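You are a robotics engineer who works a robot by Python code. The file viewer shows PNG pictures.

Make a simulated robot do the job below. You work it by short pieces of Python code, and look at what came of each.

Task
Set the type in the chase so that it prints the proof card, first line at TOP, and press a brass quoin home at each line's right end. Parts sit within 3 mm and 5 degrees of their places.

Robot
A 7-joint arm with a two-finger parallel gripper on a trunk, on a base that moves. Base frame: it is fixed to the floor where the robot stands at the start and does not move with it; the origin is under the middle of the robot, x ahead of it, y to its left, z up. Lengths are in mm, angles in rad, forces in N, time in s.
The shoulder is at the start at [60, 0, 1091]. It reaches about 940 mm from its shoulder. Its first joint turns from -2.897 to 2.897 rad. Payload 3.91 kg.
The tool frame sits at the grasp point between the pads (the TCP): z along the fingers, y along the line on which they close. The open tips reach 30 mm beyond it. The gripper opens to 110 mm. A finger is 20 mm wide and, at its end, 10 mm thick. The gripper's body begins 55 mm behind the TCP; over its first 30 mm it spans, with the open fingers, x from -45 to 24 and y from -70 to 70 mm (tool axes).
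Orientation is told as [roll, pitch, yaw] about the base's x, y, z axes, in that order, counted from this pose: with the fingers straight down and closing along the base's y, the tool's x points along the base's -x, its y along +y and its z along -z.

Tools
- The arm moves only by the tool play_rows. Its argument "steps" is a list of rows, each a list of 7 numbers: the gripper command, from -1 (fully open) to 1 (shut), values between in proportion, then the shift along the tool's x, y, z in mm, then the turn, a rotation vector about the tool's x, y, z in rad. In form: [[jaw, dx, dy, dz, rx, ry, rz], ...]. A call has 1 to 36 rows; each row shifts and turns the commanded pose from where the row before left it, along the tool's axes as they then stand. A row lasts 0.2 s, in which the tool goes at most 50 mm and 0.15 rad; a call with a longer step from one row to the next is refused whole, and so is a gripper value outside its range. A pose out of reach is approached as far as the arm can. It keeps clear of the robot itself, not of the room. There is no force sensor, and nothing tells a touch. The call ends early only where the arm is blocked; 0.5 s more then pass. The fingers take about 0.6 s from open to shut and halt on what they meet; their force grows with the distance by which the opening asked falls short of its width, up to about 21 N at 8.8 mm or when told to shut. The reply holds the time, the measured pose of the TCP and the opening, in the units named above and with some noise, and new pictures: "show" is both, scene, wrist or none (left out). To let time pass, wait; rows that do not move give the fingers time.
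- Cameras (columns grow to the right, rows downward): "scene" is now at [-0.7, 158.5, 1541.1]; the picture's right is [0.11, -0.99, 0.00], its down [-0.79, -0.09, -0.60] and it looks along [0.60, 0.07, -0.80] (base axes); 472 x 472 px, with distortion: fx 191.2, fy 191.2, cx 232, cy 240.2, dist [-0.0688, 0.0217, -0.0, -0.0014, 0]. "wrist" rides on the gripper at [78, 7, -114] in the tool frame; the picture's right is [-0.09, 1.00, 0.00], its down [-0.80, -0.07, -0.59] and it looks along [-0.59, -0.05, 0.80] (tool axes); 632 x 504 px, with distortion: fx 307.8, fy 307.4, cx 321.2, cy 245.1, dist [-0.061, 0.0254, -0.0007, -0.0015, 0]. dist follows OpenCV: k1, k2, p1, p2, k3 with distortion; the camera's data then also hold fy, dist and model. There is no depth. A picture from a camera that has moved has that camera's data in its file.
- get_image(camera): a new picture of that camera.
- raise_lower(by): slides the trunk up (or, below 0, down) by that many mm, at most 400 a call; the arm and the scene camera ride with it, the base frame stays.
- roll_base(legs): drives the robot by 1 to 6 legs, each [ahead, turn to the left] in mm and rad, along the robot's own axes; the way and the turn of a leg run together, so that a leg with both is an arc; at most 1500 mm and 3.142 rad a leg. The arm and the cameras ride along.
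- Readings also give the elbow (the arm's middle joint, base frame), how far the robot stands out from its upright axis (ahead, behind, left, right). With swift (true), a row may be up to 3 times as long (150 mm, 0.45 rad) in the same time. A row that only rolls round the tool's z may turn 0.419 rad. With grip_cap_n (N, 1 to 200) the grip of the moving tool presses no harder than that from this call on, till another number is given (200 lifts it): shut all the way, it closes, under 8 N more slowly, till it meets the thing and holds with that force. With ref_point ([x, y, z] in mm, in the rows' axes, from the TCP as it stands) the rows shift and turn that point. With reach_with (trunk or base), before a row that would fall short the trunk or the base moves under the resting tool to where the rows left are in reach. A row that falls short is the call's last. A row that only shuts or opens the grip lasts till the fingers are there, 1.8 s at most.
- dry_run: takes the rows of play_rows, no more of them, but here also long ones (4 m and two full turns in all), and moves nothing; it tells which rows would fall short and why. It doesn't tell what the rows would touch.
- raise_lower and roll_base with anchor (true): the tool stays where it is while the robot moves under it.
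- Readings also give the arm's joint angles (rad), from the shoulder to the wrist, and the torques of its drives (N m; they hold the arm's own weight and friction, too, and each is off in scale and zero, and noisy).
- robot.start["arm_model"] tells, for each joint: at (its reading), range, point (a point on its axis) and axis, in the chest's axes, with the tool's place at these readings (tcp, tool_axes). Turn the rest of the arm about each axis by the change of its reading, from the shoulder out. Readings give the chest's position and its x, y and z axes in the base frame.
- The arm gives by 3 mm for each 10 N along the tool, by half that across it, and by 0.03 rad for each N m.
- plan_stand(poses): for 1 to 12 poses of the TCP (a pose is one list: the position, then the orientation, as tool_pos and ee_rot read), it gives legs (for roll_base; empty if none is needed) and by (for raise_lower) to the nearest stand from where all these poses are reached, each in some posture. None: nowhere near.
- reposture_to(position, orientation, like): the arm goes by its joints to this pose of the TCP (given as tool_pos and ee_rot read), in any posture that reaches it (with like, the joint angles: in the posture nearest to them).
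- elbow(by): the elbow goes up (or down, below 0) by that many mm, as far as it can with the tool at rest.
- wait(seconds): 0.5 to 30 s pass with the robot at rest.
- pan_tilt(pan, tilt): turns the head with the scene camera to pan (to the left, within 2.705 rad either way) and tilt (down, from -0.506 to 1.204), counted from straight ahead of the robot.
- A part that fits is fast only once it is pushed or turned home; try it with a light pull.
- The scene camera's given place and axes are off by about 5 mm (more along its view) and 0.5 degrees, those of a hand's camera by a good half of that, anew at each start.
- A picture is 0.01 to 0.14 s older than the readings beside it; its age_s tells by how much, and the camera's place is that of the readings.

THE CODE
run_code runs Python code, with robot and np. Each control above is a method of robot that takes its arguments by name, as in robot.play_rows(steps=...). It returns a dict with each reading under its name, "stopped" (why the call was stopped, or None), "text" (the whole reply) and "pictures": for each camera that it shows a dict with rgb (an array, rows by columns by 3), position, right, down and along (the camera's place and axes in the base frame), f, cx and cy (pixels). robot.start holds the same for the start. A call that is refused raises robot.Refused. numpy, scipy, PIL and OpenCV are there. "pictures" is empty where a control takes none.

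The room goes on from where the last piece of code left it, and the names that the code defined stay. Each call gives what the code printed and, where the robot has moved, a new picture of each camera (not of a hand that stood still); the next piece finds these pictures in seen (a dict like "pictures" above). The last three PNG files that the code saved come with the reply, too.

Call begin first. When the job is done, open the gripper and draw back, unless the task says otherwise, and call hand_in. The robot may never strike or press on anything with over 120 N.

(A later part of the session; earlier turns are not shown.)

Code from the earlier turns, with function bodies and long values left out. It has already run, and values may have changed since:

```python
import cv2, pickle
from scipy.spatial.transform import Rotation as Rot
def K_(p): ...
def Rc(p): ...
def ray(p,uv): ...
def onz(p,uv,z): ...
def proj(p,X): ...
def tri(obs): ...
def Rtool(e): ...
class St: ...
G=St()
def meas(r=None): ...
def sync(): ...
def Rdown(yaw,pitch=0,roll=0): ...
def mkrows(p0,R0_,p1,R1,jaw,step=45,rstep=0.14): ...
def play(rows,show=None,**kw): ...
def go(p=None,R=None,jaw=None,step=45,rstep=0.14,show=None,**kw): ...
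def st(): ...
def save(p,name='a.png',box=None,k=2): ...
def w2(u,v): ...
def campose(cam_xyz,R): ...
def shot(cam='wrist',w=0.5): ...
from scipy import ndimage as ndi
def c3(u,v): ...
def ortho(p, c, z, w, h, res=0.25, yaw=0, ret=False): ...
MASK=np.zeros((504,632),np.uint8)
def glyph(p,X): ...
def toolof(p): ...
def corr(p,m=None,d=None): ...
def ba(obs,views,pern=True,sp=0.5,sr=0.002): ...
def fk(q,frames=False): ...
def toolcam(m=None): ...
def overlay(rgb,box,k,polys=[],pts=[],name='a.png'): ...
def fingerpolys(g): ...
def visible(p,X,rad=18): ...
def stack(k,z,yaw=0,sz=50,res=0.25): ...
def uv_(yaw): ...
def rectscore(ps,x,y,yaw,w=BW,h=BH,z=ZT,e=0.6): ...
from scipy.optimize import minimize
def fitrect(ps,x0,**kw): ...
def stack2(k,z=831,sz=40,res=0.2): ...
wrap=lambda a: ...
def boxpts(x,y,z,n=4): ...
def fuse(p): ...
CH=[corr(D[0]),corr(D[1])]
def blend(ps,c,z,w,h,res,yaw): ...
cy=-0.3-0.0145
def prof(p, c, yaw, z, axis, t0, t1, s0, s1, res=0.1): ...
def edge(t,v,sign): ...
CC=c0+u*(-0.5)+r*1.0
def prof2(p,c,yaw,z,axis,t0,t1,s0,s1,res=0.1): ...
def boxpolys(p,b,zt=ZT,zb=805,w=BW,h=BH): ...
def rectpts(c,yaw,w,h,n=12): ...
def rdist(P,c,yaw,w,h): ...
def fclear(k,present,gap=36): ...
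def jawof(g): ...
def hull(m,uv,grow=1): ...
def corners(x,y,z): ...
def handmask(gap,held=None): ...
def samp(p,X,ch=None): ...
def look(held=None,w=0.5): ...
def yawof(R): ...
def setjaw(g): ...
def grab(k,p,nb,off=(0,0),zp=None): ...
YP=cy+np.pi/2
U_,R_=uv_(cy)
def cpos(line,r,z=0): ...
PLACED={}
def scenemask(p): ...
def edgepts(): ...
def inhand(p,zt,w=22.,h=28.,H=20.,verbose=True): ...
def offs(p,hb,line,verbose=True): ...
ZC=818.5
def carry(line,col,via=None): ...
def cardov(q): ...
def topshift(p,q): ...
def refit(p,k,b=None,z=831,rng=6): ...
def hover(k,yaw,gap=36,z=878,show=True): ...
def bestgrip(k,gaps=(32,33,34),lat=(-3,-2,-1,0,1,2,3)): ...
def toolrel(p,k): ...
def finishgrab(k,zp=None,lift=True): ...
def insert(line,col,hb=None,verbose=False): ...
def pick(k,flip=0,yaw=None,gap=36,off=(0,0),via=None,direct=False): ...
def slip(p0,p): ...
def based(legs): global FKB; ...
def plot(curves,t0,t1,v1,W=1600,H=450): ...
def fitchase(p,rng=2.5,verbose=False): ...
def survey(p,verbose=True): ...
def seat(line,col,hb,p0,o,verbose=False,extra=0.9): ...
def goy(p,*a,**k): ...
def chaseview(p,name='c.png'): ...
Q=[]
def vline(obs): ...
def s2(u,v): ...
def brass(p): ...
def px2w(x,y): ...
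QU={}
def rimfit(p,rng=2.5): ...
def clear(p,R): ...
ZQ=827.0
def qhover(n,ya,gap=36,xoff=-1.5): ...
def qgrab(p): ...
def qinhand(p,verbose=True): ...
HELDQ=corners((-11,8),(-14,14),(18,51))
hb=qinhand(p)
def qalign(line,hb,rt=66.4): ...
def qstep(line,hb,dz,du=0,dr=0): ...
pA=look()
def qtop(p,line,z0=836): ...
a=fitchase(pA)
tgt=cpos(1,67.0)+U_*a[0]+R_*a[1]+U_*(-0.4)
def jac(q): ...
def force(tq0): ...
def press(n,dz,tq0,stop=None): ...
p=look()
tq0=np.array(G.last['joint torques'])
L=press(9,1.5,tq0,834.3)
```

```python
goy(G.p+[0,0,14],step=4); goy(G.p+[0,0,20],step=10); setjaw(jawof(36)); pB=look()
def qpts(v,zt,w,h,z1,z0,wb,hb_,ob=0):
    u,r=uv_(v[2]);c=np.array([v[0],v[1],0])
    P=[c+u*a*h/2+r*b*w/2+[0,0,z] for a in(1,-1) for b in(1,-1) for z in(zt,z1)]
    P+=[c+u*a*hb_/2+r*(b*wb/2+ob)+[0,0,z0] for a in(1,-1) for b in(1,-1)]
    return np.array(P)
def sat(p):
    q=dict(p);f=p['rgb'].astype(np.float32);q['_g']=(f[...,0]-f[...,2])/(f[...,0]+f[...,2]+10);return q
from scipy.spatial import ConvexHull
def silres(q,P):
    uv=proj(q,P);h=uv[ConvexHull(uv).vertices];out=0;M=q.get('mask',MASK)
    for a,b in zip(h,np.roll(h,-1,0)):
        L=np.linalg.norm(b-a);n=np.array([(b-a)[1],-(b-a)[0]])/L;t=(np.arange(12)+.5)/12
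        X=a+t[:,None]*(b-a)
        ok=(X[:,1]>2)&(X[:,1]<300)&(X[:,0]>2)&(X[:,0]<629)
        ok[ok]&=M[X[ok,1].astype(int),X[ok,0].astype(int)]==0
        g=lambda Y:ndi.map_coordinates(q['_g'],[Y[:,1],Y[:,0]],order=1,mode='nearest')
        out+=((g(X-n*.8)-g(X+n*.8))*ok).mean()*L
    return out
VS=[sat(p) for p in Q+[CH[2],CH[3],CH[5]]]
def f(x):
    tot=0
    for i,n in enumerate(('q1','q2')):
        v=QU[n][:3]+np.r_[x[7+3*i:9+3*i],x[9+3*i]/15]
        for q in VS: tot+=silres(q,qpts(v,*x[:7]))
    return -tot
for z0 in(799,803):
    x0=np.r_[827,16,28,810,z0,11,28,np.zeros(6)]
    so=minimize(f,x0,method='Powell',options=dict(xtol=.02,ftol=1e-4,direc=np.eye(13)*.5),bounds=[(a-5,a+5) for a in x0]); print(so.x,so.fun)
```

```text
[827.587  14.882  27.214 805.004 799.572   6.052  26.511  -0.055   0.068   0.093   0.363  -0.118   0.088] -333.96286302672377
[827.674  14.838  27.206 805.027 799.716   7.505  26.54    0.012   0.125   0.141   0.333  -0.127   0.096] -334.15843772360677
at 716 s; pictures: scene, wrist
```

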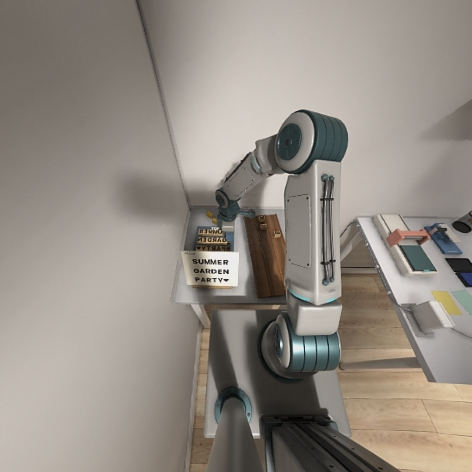

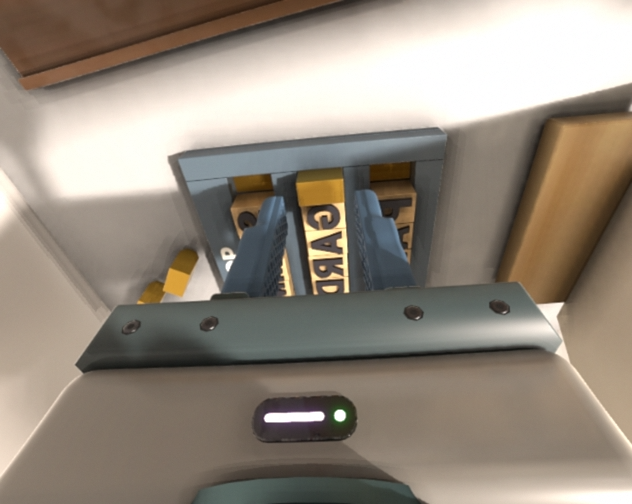

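```python
def goR(p,R,**k):
    p=np.array(p,float)
    for a in np.linspace(0,1,6):
        Ri=G.R@Rot.from_rotvec(Rot.from_matrix(G.R.T@R).as_rotvec()*a).as_matrix()
        c=clear(G.p+(p-G.p)*a,Ri)
        if c.min()<8: raise Exception('clearance %s'%c)
    return go(p,R,**k)
goy([*G.p[:2],900],jaw=-1)
R=Rdown(YP,0.35); goR(campose(cpos(1,58,1015),R),R,step=25); T1=look(); print(T1['TP'],T1['position']-CC)
a=ortho(T1,cpos(1,60),828.7,50,50,0.07,cy)
goR(cpos(1,60,910),Rdown(YP))
ya=0.674;R=Rdown(ya,-0.5); cam=np.r_[QU['q1'][:2]-195*np.array([np.cos(ya),np.sin(ya)]),945]
tp=campose(cam,R);print(tp); goR([*tp[:2],910],Rdown(ya)); goR(tp,R,step=10); T2=look()
uv=proj(T2,np.r_[QU['q1'][:2],815])[0].astype(int); box=(uv[0]-35,uv[1]-35,uv[0]+35,uv[1]+35)
b=overlay(T2['rgb'],box,10.2,[],name=None)
save(np.hstack([a,b[:a.shape[0]]]),'c.png',k=1)
```

```text
[766.079 232.474 881.993] [ -22.398  -56.821 1016.736]
[834.256 173.164 882.351]
at 723 s; pictures: scene, wrist, c.png
```

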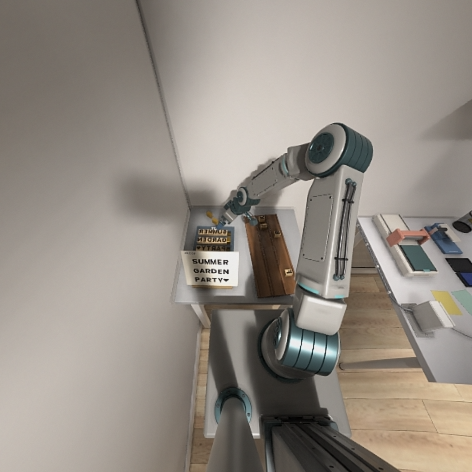

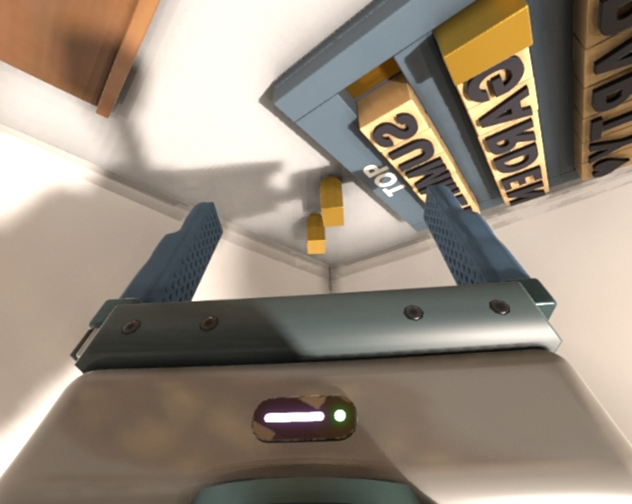

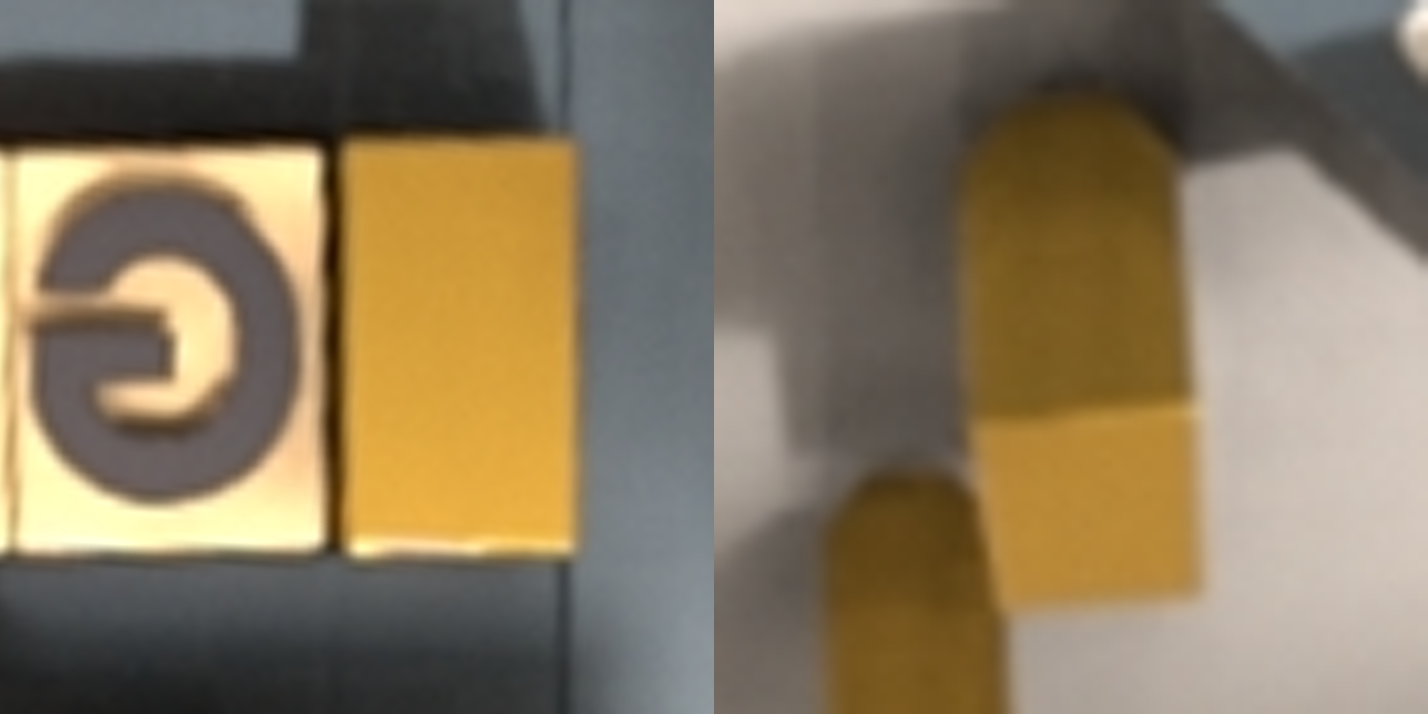

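```python
v=QU['q1'];u,r=uv_(v[2]);nb,sc=fitrect([brass(T2)],v[:3],w=15.8,h=27.9,z=ZQ);print(nb-v[:3])
c=np.r_[nb[:2],0]-u*14
a=np.arange(-15,15,.05);z=np.arange(835,792,-.05)
X=c+a[None,:,None]*r+z[:,None,None]*np.array([0,0,1.])
uv=proj(T2,X.reshape(-1,3)).reshape(len(z),len(a),2).astype(np.float32)
im=cv2.remap(T2['rgb'],uv[...,0],uv[...,1],cv2.INTER_CUBIC)
for zz in range(795,835,5): cv2.line(im,(0,int((835-zz)/.05)),(90,int((835-zz)/.05)),(0,255,0));cv2.putText(im,str(zz),(2,int((835-zz)/.05)-3),0,.6,(255,255,255))
save(im,'c.png',k=1)
f=im.astype(float);s_=((f[...,0]-f[...,2])/(f[...,0]+f[...,2]))[:,270:330].mean(1);g=f[:,270:330,0].mean(1)
print('foot by colour',z[400+np.argmin(np.gradient(ndi.gaussian_filter1d(s_,8))[400:])],'top',z[np.argmin(np.gradient(ndi.gaussian_filter1d(g,8))[:400])])
```

```text
[1.214 1.092 0.   ]
code78:10: RuntimeWarning: invalid value encountered in divide
  f=im.astype(float);s_=((f[...,0]-f[...,2])/(f[...,0]+f[...,2]))[:,270:330].mean(1);g=f[:,270:330,0].mean(1)
foot by colour 800.2000000000317 top 827.1500000000071
at 723 s; pictures: c.png
```

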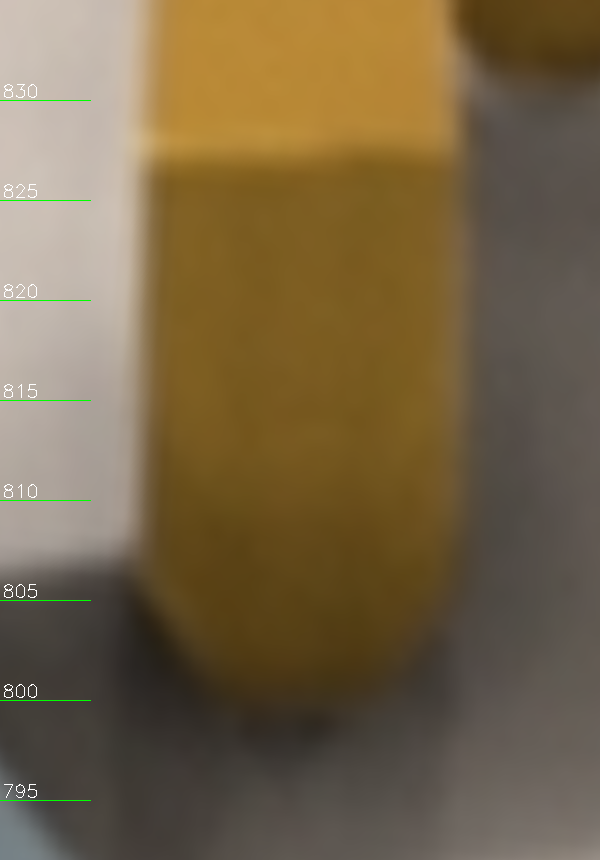

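```python
goR([*G.p[:2],915],G.R,step=15); goR([810,165,915],Rdown(YP)); G.yaw=YP
def pulltest(line,n=3,dz=1.5,top=836):
    goy(cpos(line,69,895),jaw=jawof(36)); goy(cpos(line,69,873),step=10)
    for it in range(2):
        p=look(); a=fitchase(p); tgt=cpos(line,69)+U_*(a[0]-0.4)+R_*a[1]; e=tgt-p['TP']; e[2]=0
        goy(G.p+e+([0,0,top+30-5.5-p['TP'][2]] if it else [0,0,-2]),step=4)
    p=look(); print('before grip',p['TP']-tgt)
    setjaw(1.0); p=look(); tq=np.array(G.last['joint torques']); z0=p['TP'][2]; print('gap',p['gap'],'z',z0,'lag',z0-G.p[2]); L=[p]
    for i in range(n):
        goy(G.p+[0,0,dz]); p=look(); L.append(p); print('rise %.2f lag %.2f'%(p['TP'][2]-z0,p['TP'][2]-G.p[2]),'F',force(tq).round(1))
        if p['TP'][2]-z0>2: break
    save(np.hstack([q['rgb'][150:270,265:375] for q in L]),'c.png',k=3.6)
    return z0,p
z0,p=pulltest(1)
```

```text
before grip [ -1.173  -0.469 860.029]
gap 27.2 z 860.267328305506 lag 0.6828406183303741
rise 1.79 lag 0.97 F [-1.6  0.6 -0.4]
rise 2.97 lag 0.65 F [-0.1  1.5 -1.6]
at 733 s; pictures: scene, wrist, c.png
```

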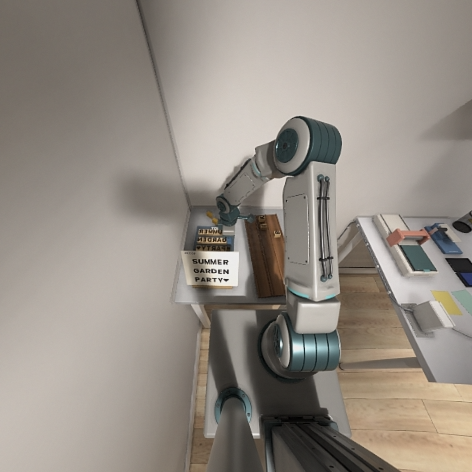

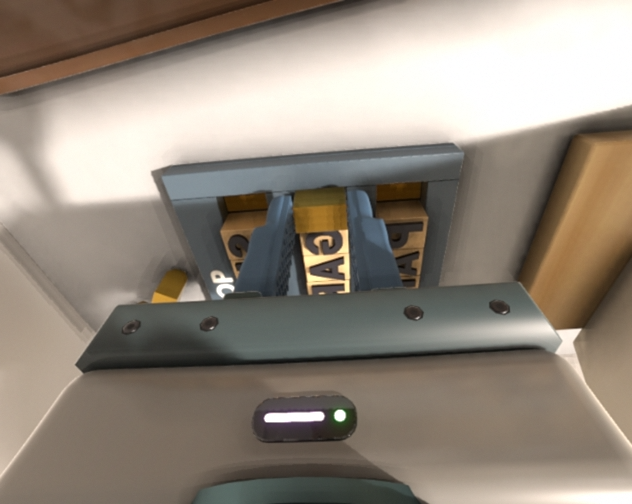

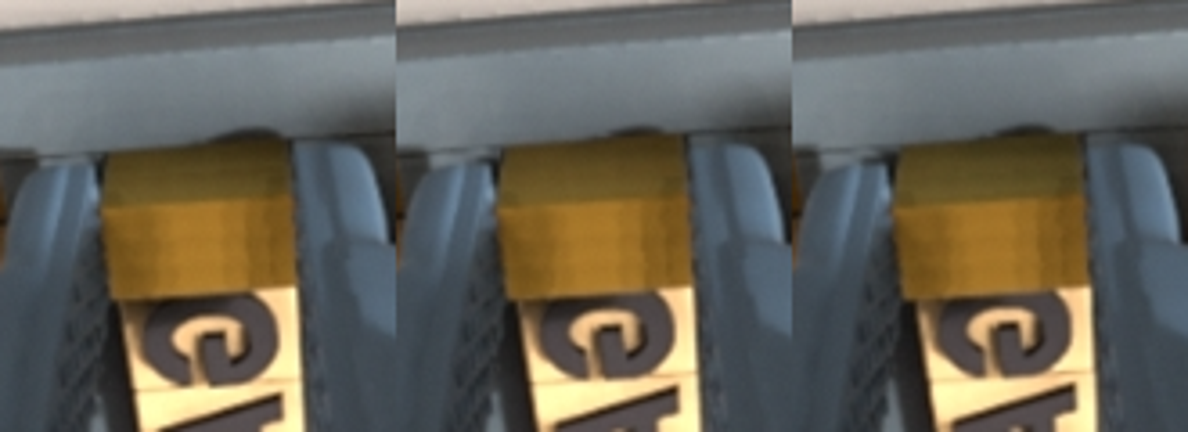

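```python
def probe(z_start_cmd=None,n=8,dz=1.2):
    p=look(); tq=np.array(G.last['joint torques']); zs=[]
    for i in range(n):
        goy(G.p+[0,0,-dz]); p=look(); F=force(tq); zs.append((p['TP'][2],p['TP'][2]-G.p[2],F[2]))
        if F[2]>5.5 and zs[-1][1]>2.5: break
    print('  z,lag,F',[tuple(np.round(z,1).tolist()) for z in zs])
    return np.mean([z[0] for z in zs if z[2]>2.5])
zs_=probe(); print('stop',zs_)
goy(G.p+[0,0,8],step=3); goy(G.p+[0,0,20],step=8)
goy(cpos(1,86,890)); goy(cpos(1,86,zs_+15),step=6); zr_=probe(n=10); print('rim',zr_)
goy(G.p+[0,0,12],step=4)
goy(cpos(1,112,G.p[2])); goy(cpos(1,112,zs_-4),step=6); zt_=probe(n=10); print('table',zt_)
goy(G.p+[0,0,45],step=10); print('stop below rim',zr_-zs_,'stop above table',zs_-zt_,'chase height',zr_-zt_)
```

```text
z,lag,F [(861.3, -0.1, -0.0), (860.3, 0.1, 0.5), (859.9, 0.9, 3.2), (860.3, 2.5, 6.3), (860.0, 3.4, 8.3)]
stop 860.0488176503098
  z,lag,F [(874.8, 0.9, 0.5), (873.8, 1.2, -0.2), (872.3, 0.9, 0.7), (871.1, 0.9, 0.8), (870.9, 1.9, 3.8), (870.9, 3.1, 6.8)]
rim 870.9448860698074
  z,lag,F [(856.2, 1.4, 1.5), (855.1, 1.5, -0.3), (852.8, 0.4, 0.1), (852.7, 1.4, 1.5), (852.3, 2.2, 3.2), (852.3, 3.5, 7.0)]
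table 852.296369773883
stop below rim 10.89606841949751 stop above table 7.7524478764268 chase height 18.64851629592431
at 759 s; pictures: scene, wrist
```

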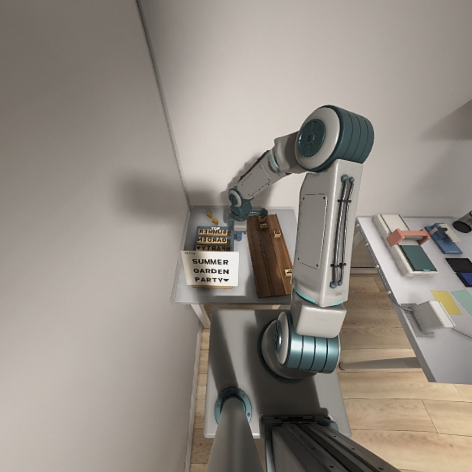

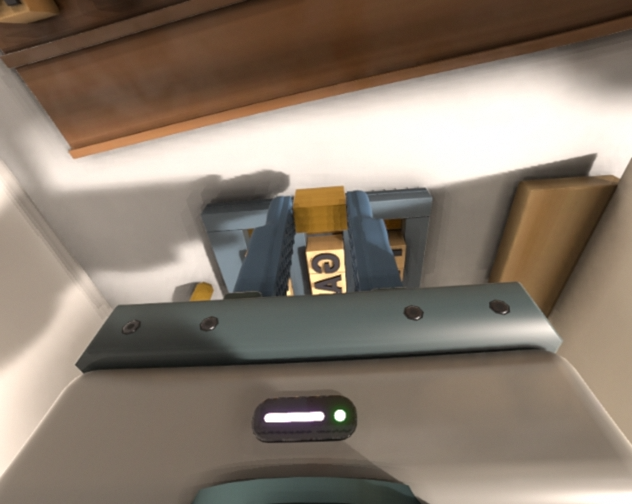

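```python
G.zt=25.2; PLACED.pop((1,6))
HELDQ=corners((-12,8),(-14,14),(18,54))
p=look(HELDQ); hb=qinhand(p); hb[2]=52.3
goy(cpos(1,68.5,895)); goy(cpos(1,68.5,886),step=10)
p,o=qalign(1,hb,66.8)
p,o=qstep(1,hb,o[2]+3,-o[0]*.5); assert o[2]<-1.6
p,o=qstep(1,hb,o[2]+11.2)
def qpress(line,Fmax=48,r=68.3):
    setjaw(jawof(34)); robot.wait(seconds=0.5); goy(G.p+[0,0,20],step=8); PLACED[(line,6)]=66.7
    pA=look(); a=fitchase(pA); tgt=cpos(line,r)+U_*(a[0]-0.4)+R_*a[1]
    setjaw(1.0); p=look()
    goy([*(G.p[:2]+tgt[:2]-p['TP'][:2]),868.5],step=5); p=look(); tq0=np.array(G.last['joint torques']); print('over quoin',(p['TP']-tgt).round(1))
    L=[p]
    for i in range(14):
        goy(G.p+[0,0,-2.2],step=1.5); p=look(); d=p['TP']-CC; F=force(tq0); L.append(p)
        print('  tips %.2f lag %.1f u %.1f r %.1f'%(p['TP'][2]-30,p['TP'][2]-G.p[2],d@U_,d@R_),'F',F.round(1))
        if F[2]>Fmax or p['TP'][2]-G.p[2]>19: break
    robot.wait(seconds=1.0)
    goy([*G.p[:2],870],step=4); goy(G.p+[0,0,15],step=8)
    return L
G.zmin=840
L=qpress(1)
z0,p=pulltest(1)
```

```text
quoin x by far top edge -3.37, by near low edge -1.35; y -0.56 width 27.94
   [ 0.123 66.774 13.341 -0.003] {0: (0.8, 1, 0.0), 2: (-0.25, 1, 0.0)}
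   [ 0.126 66.326  2.744 -0.004] {}
  o [ 0.202 67.026 -2.417 -0.002] lag z 1.72 tq [0.93, -19.02, 3.42, -5.33, 0.0, -0.15, 0.05] near edge   quoin x by far top edge -2.46, by near low edge -0.07; y -0.53 width 27.87
  o [ 0.267 66.342 -9.854 -0.002] lag z 3.06 tq [1.91, -17.13, 1.84, -4.47, -0.16, 0.27, 0.03] near edge   quoin x by far top edge -2.84, by near low edge -2.85; y -0.35 width 28.21
over quoin [  0.5  -0.1 869.5]
  tips 837.38 lag 1.1 u 0.6 r 67.4 F [ 0.1  0.3 -0.8]
  tips 836.03 lag 1.9 u 1.3 r 68.0 F [-0.3  0.2  1.4]
  tips 836.09 lag 4.2 u 1.4 r 67.9 F [-1.4 -0.2  8.6]
  tips 835.80 lag 6.1 u 1.2 r 67.9 F [-1.6 -0.6 13. ]
  tips 835.89 lag 8.4 u 1.5 r 68.0 F [-1.5 -0.7 16.9]
  tips 835.60 lag 10.3 u 1.3 r 67.6 F [-2.2 -1.1 24.5]
  tips 836.06 lag 13.0 u 1.6 r 67.5 F [-3.1 -1.1 29. ]
  tips 835.99 lag 15.1 u 1.6 r 67.5 F [-3.7 -1.7 33.6]
  tips 835.79 lag 17.1 u 1.8 r 67.4 F [-3.5 -2.1 38. ]
  tips 835.79 lag 19.3 u 1.8 r 67.4 F [-4.1 -2.6 42.2]
before grip [  0.666  -0.712 860.556]
gap 27.2 z 860.1197515522567 lag 1.0532676960965546
rise 1.30 lag 0.85 F [ 0.1 -0.  -0.4]
rise 3.62 lag 1.67 F [-0.2 -0.  -0.3]
at 796 s; pictures: scene, wrist, c.png
```

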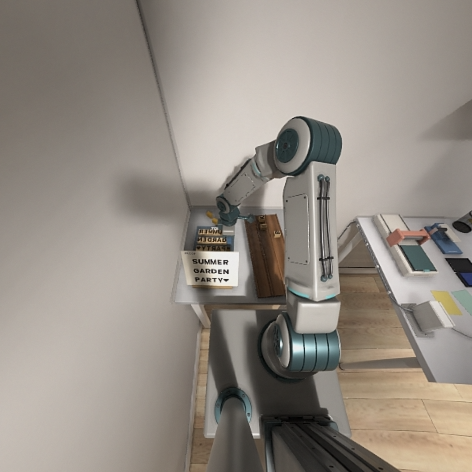

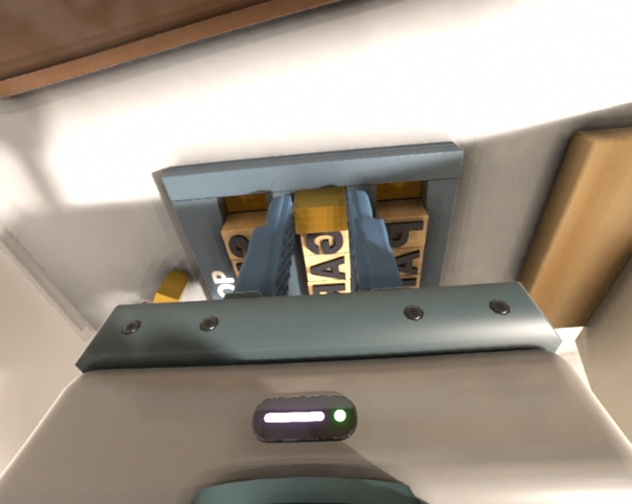

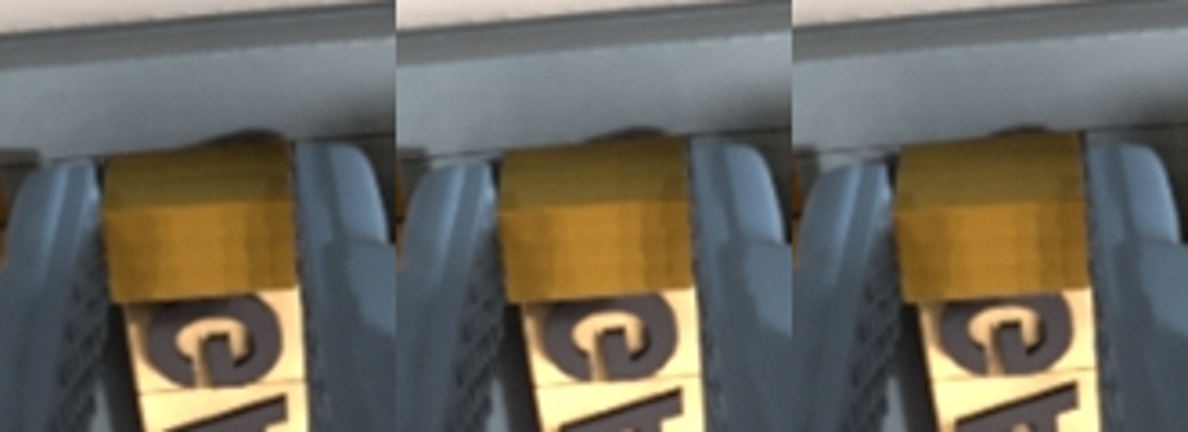

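```python
goy(G.p+[0,0,-3.6],step=1.5); p=look(HELDQ); print(p['TP'][2])
L=qpress(1,Fmax=20)
HELDQ=corners((-11,8),(-14,14),(18,51))
p=qhover('q1',QU['q1'][2]-np.pi/2); st()
```

```text
859.8431558963251
over quoin [ -0.1  -0.1 870.5]
  tips 837.59 lag 1.3 u 0.2 r 68.3 F [ 0.5  0.  -0.8]
  tips 836.10 lag 2.0 u -0.5 r 69.1 F [-1.2 -0.8  2.5]
  tips 836.09 lag 4.2 u -0.5 r 69.1 F [-1.2 -0.5  7.9]
  tips 835.93 lag 6.2 u -0.3 r 69.0 F [-1.3 -0.8 12.1]
  tips 836.12 lag 8.6 u 0.1 r 68.8 F [-2.3 -0.9 17.4]
  tips 836.08 lag 10.8 u 0.1 r 69.0 F [-2.4 -1.6 21.9]
q1 [-0.081  0.975  0.001] 0.55 in tool [ 0.014  1.328 46.377]
q1 [-1.148  0.27   0.004] 0.53 in tool [-1.33  -0.773 37.514]
t 821.4 pos [884.9 225.1 864.1] err [-1.556 -0.667  1.1  ] rot [-0.002, 0.0, -0.893] rerr [-0.001  0.002  0.004] gap 36.0 
  q [-0.405, 0.948, 0.005, 1.377, -0.007, 0.817, 1.016] tq [0.99, -23.9, 0.54, -7.15, 0.07, -0.17, 0.03] elb [608.2, 194.9, 1279.8]
at 821 s; pictures: scene, wrist, a.png
```

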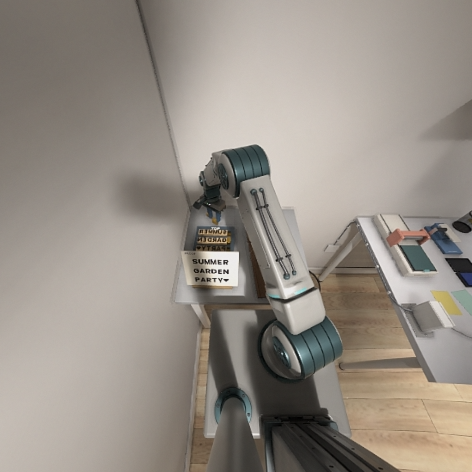

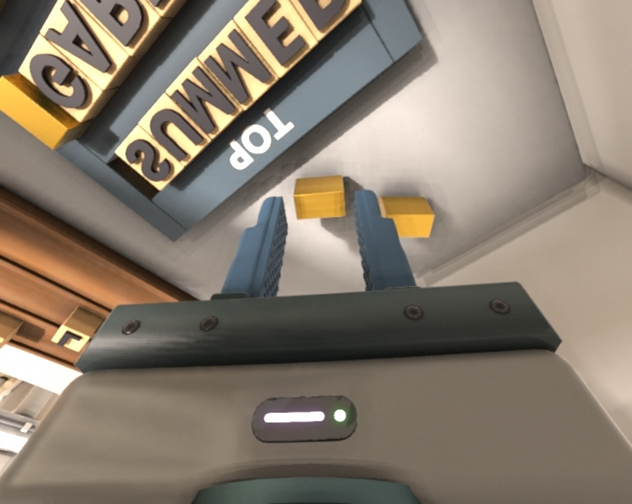

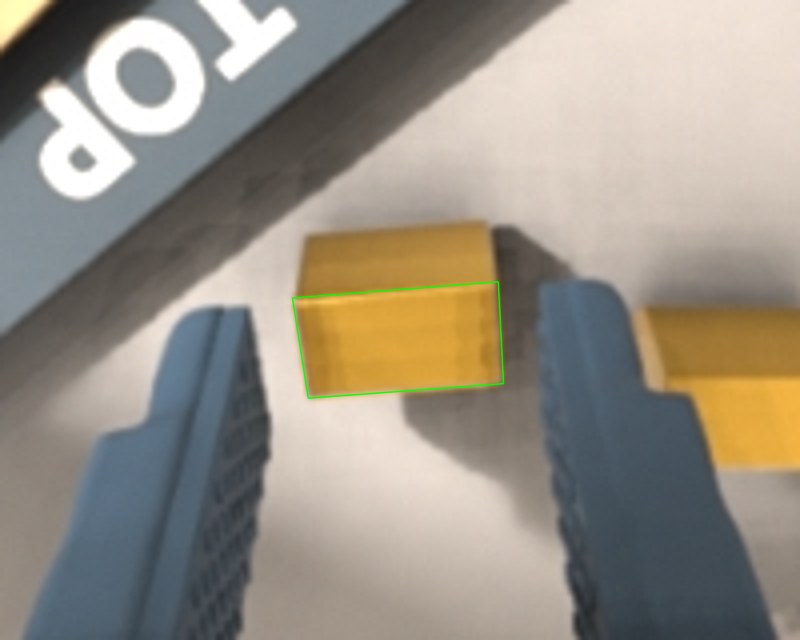

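```python
def qgrab(p,zp=850.3):
    goy(G.p+[0,0,zp-p['TP'][2]],step=5); p1=look(); print('down',p1['TP'])
    if abs(p1['TP'][2]-zp)>1: goy(G.p+[0,0,zp-p1['TP'][2]]); p1=look(); print('down',p1['TP'])
    setjaw(1.0); p2=look(); G.zt=p2['TP'][2]-ZQ; print('gap',p2['gap'],'zt',G.zt)
    goy(G.p+[0,0,12],step=6); goy(G.p+[0,0,45],step=20); p3=look(); print('lifted',p3['gap'])
    save(np.hstack([q['rgb'][150:260,260:420] for q in(p1,p2,p3)]),'b.png',k=3.5)
    if not 26<p3['gap']<28.5: raise Exception('bad grip')
    return p3
p3=qgrab(p)
goy([850,190,905]); goy([820,160,905],YP); goy(cpos(0,115,895))
p=look(HELDQ); hb=qinhand(p); hb[2]=G.zt+27; hb[1]=-0.4
goy(cpos(0,68,895)); goy(cpos(0,68,885),step=10); p=look(HELDQ); o=offs(p,hb,0); print(rimfit(p)); chaseview(p)
```

```text
down [885.898 226.319 851.18 ]
gap 27.6 zt 24.118315124851847
lifted 27.6
  quoin x by far top edge -3.17, by near low edge -0.65; y -0.64 width 28.09
  chase fit du,dr,yaw*100 [ 1.26   0.31  -0.223] n 14 ends 8 mad 0.07
  block u -2.21 r 65.34 bottom-rim 16.50 dyaw -0.0018 tilt u,r 0.0008 0.0035 TP-cmd [-1.906 -0.39   1.113]
{1: (-0.58, 2, 0.13), 2: (1.13, 5, 0.3)}
at 834 s; pictures: scene, wrist, b.png, c.png
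```

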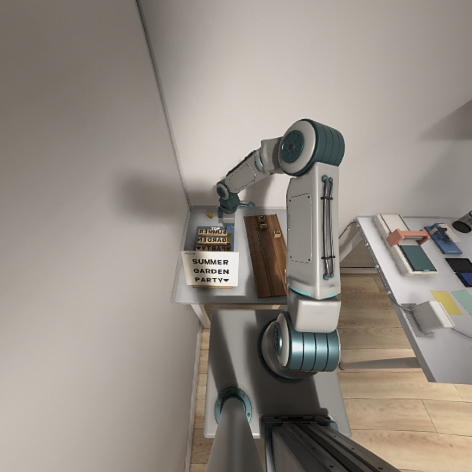

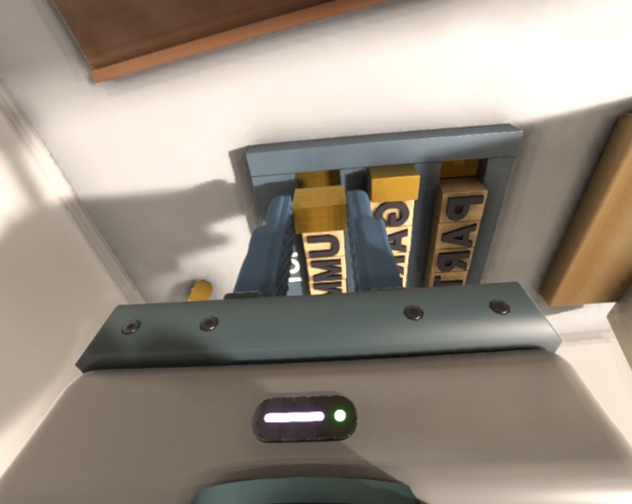

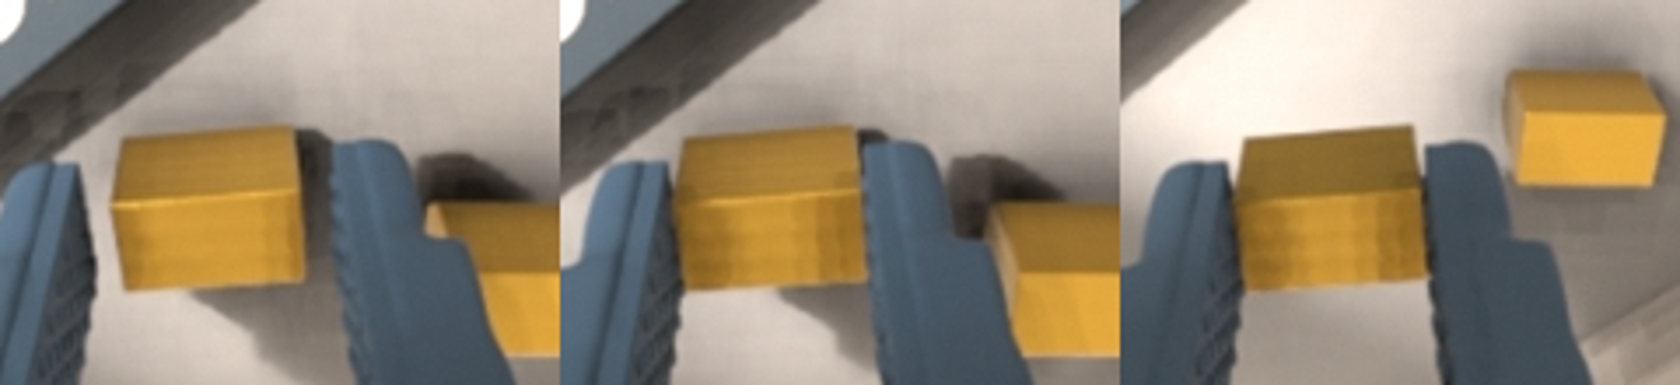

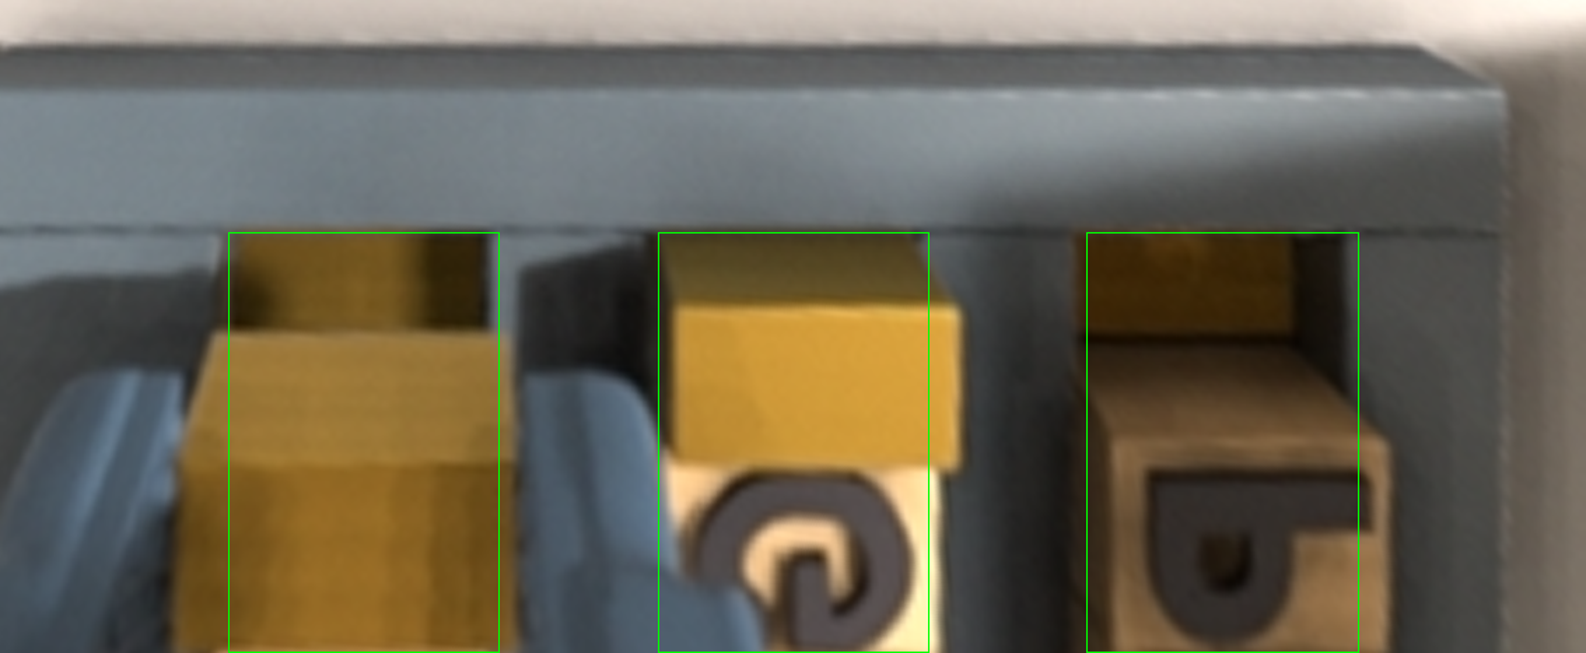

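```python
qinhand(p3)
def q2edge(p,line):
    sg=-1 if line==0 else 1
    q=brass(p); q['_g']=np.log(np.clip(q['_g'],0,None)+1)
    return edge(*prof(q,CC,cy,836,'u',sg*14-3,sg*14+3,62,72),-sg)
def offq(p,hb,line):
    X=p['TP']+p['TR']@hb-cpos(line,0)
    try: a=fitchase(p)
    except Exception: a=np.zeros(4)
    du=q2edge(p,line)-G.ref
    rv=Rot.from_matrix(p['TR']@Rdown(YP).T).as_rotvec()
    G.alt=X@U_-a[0]-a[2]*.67
    return np.array([X@U_-du,X@R_-a[1],X[2]-ZC,rv[2]])
def qset(line,hb,rt=66.6):
    p=look(HELDQ); o=offq(p,hb,line)
    for it in range(8):
        if it>1 and abs(o[0])<0.3 and abs(o[1]-rt)<0.7 and o[2]<3.3 and abs(o[3])<0.008: break
        zz=[13,2.6][it] if it<2 else 2.0
        k=1 if it<2 else .7
        goy(G.p-U_*o[0]*k+R_*(rt-o[1])*k+[0,0,zz-o[2]],G.yaw-(o[3] if abs(o[3])>.005 else 0),step=4)
        p=look(HELDQ); o=offq(p,hb,line); print('  ',o,'alt u %.2f'%G.alt)
    tq=np.array(G.last['joint torques']); L=[p]
    goy(G.p-U_*o[0]*.5+[0,0,-3-o[2]],step=1.5); p=look(HELDQ); o=offq(p,hb,line); print('  entered',o,force(tq).round(1)); L.append(p)
    if o[2]>-1.6: 
        goy(G.p+[0,0,6],step=3); raise Exception('not in')
    goy(G.p+[0,0,-11.2-o[2]],step=1.5); p=look(HELDQ); o=offq(p,hb,line); print('  down',o,force(tq).round(1)); L.append(p)
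    save(np.hstack([q['rgb'][140:270,245:425] for q in L]),'c.png',k=3)
    if o[2]>-8.5: raise Exception('not down')
hb[0]=-1.8
G.ref=q2edge(p,0)-1.05; print(G.ref)
qset(0,hb)
L=qpress(0,Fmax=22)
```

```text
quoin x by far top edge -2.04, by near low edge -0.89; y -0.38 width 27.13
-13.657743065043036
   [ 0.036 66.799 13.696 -0.003] alt u 0.01
   [ 0.21  66.388  2.322 -0.003] alt u 0.18
  entered [ 0.325 66.041 -3.41  -0.003] [ 0.1 -0.1  0. ]
  down [  0.2    66.388 -11.033  -0.003] [-0.7  0.1  0.5]
over quoin [  0.3  -0.6 869.9]
  tips 838.68 lag 2.4 u 47.2 r 68.7 F [-0.1  0.1  0.3]
  tips 835.99 lag 1.9 u 47.3 r 68.3 F [ 0.5  0.1 -0.2]
  tips 835.73 lag 3.8 u 47.1 r 68.6 F [-1.3 -0.5  7.3]
  tips 835.74 lag 6.0 u 47.0 r 68.6 F [-1.9 -0.3 11.4]
  tips 835.53 lag 8.0 u 47.2 r 68.9 F [-1.9 -0.5 15.4]
  tips 835.45 lag 10.1 u 47.2 r 68.6 F [-2.8 -1.  20.4]
  tips 835.59 lag 12.5 u 47.5 r 68.6 F [-3.3 -0.9 24.6]
at 857 s; pictures: scene, wrist, c.png
```

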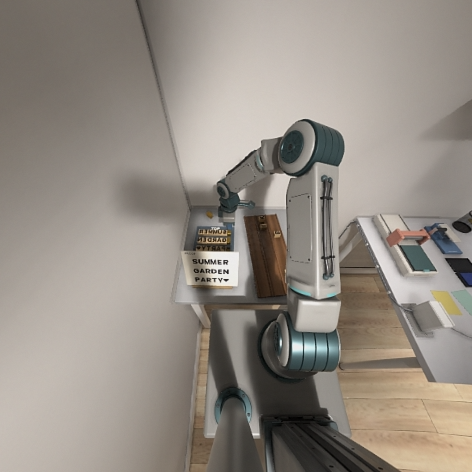

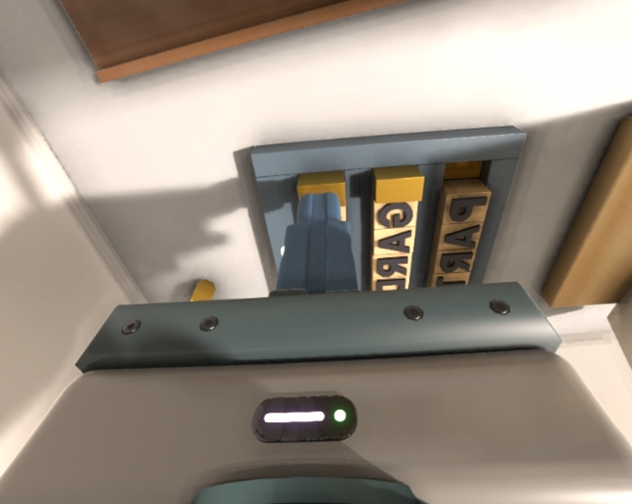

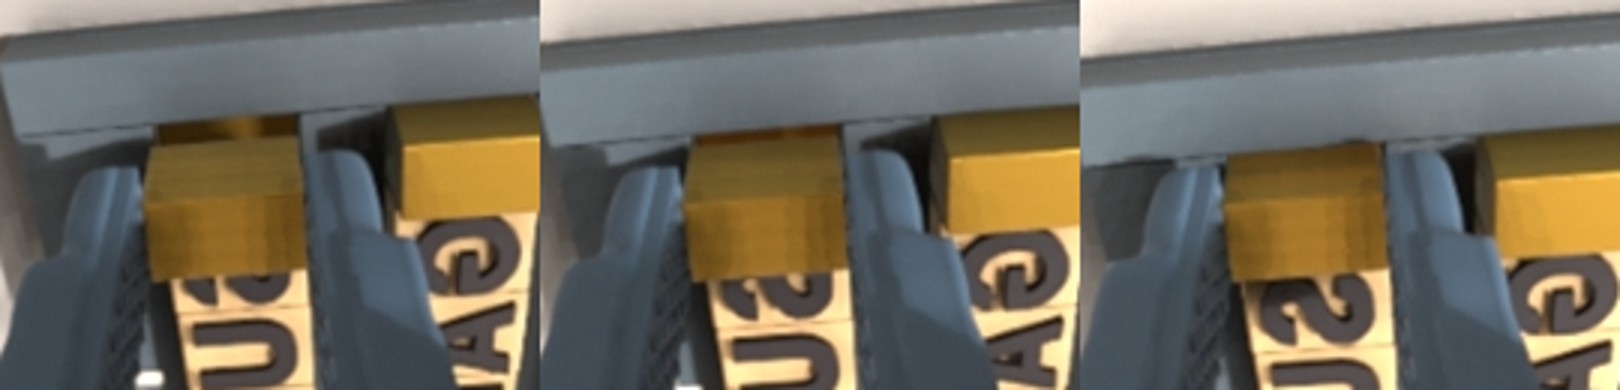

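```python
p=qhover('q3',QU['q3'][2]-np.pi/2); st()
p3=qgrab(p); hb=qinhand(p3); hb[2]=G.zt+27; hb[1]=-0.4
goy([850,190,905]); goy([820,160,905],YP); goy(cpos(2,115,895))
p=look(HELDQ); qinhand(p)
goy(cpos(2,68.5,895)); goy(cpos(2,68.5,885),step=10); p=look(HELDQ); o=offs(p,hb,2); print(rimfit(p),q2edge(p,2)); chaseview(p)
```

```text
q3 [-0.055  1.231 -0.   ] 0.54 in tool [-0.682  1.375 46.575]
q3 [-0.222  0.751 -0.006] 0.5 in tool [-1.674 -0.214 38.499]
t 865.8 pos [934.6 243.2 865.9] err [-2.525  0.214  2.9  ] rot [-0.001, 0.0, -0.984] rerr [-0.001  0.001 -0.002] gap 36.0 
  q [-0.428, 1.082, -0.003, 1.086, 0.002, 0.974, 1.119] tq [0.72, -25.07, 0.08, -8.04, 0.08, -0.07, 0.06] elb [626.6, 202.7, 1236.7]
down [936.196 243.74  850.049]
gap 27.4 zt 22.692131221157638
lifted 27.4
  quoin x by far top edge -1.37, by near low edge -0.09; y -0.38 width 27.21
  quoin x by far top edge -1.50, by near low edge -0.12; y -0.43 width 27.42
Traceback (most recent call last):
  File "code85", line 6, in <module>
    goy(cpos(2,68.5,895)); goy(cpos(2,68.5,885),step=10); p=look(HELDQ); o=offs(p,hb,2); print(rimfit(p),q2edge(p,2)); chaseview(p)
                                                                           ~~~~^^^^^^^^
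  File "code30", line 50, in offs
    a=fitchase(p,verbose=verbose)
  File "code56", line 18, in fitchase
    if len(ys)<6: raise Exception('chase not seen')
                  ^^^^^^^^^^^^^^^^^^^^^^^^^^^^^^^^^
Exception: chase not seen
at 879 s; pictures: scene, wrist, a.png, b.png
```

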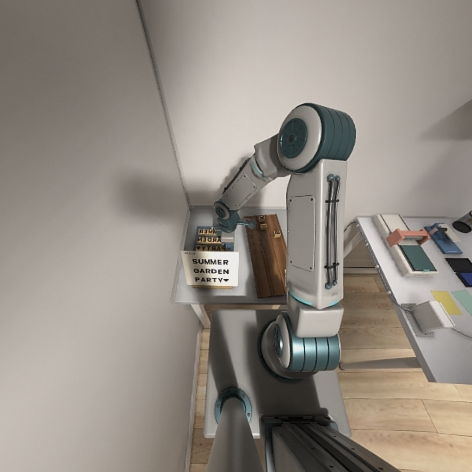

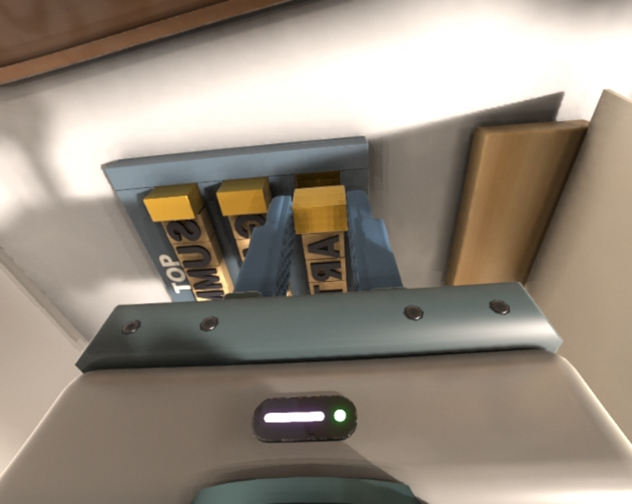

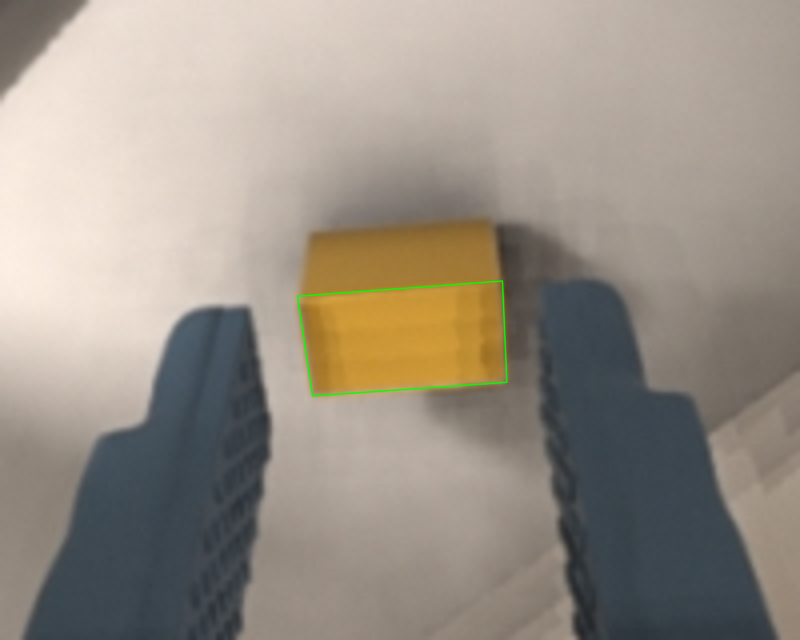

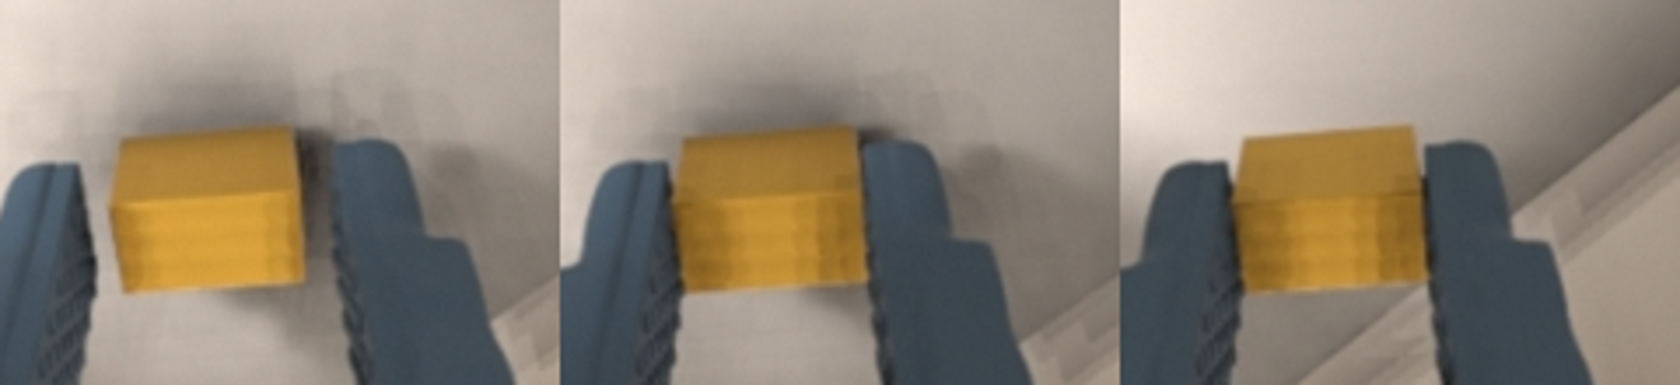

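```python
chaseview(p)
def seam(p):
    out=[]
    for u0,u1 in((64,84),(18,28)):
        t,v=prof(p,CC,cy,ZC-.3,'r',72,78,u0,u1)
        if v is None: continue
        d=ndi.gaussian_filter1d(v,12)-ndi.gaussian_filter1d(v,2); i=np.argmax(d); w=np.clip(d-d[i]*.5,0,None); out.append((w*t).sum()/w.sum()-75)
    return out
q=dict(p);q['mask']=handmask(27,corners((-10,6.5),(-14,14),(18,46)))
e1=edge(*prof(q,CC,cy,ZC-11,'u',-34,-28.5,65,70),1);e2=edge(*prof(q,CC,cy,ZC-5,'u',-62.5,-57,67,72),-1)
print(e1+31.5,e2+60.5,'q2',q2edge(p,2),'seam',seam(p))
```

```text
1.038980115897722 1.2570376725763666 q2 14.616799346266221 seam [np.float64(-0.544124105864924), np.float64(-2.83811272117903)]
at 879 s; pictures: c.png
```

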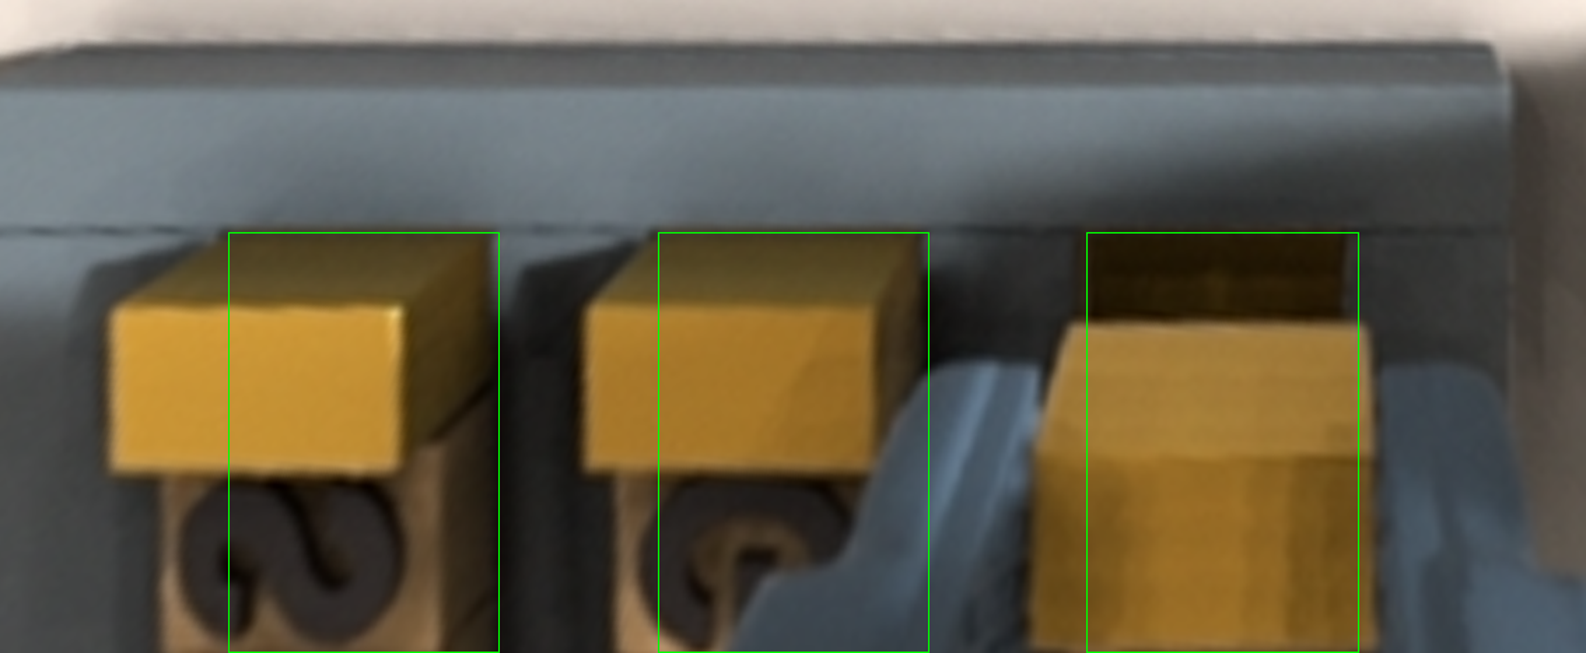

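```python
G.ref=14.62-1.0
_fitchase=fitchase
def fitchase(p,**k):
    du=q2edge(p,2)-G.ref
    return np.array([du if abs(du)<2.5 else 0.7,0.25,0,0])
hb[0]=-1.35
qset(2,hb,rt=66.6)
L=qpress(2,Fmax=22)
fitchase=_fitchase
```

```text
[-0.288 66.036 13.335  0.   ] alt u -0.29
   [ 0.721 67.004  2.877 -0.   ] alt u 0.72
   [-0.276 66.267  2.543  0.001] alt u -0.28
  entered [ 0.021 66.245 -3.121  0.   ] [-0.  0. -1.]
  down [ -0.258  66.677 -10.007   0.001] [-2.7 -1.2  2.7]
over quoin [  0.7   0.2 870. ]
  tips 838.26 lag 2.0 u -44.5 r 67.8 F [-0.5  0.2  0.8]
  tips 836.34 lag 2.2 u -44.1 r 67.8 F [-0.1  0.1  0.8]
  tips 836.15 lag 4.3 u -44.1 r 67.9 F [-0.3  1.4  6.3]
  tips 835.92 lag 6.2 u -44.1 r 67.9 F [ 0.6 -0.8 11. ]
  tips 835.92 lag 8.4 u -43.8 r 68.3 F [-1.3  0.3 16.6]
  tips 835.77 lag 10.5 u -43.6 r 67.9 F [-2.6 -0.6 21.2]
  tips 835.70 lag 12.6 u -43.5 r 68.0 F [-1.7  0.4 28. ]
at 903 s; pictures: scene, wrist, c.png
```

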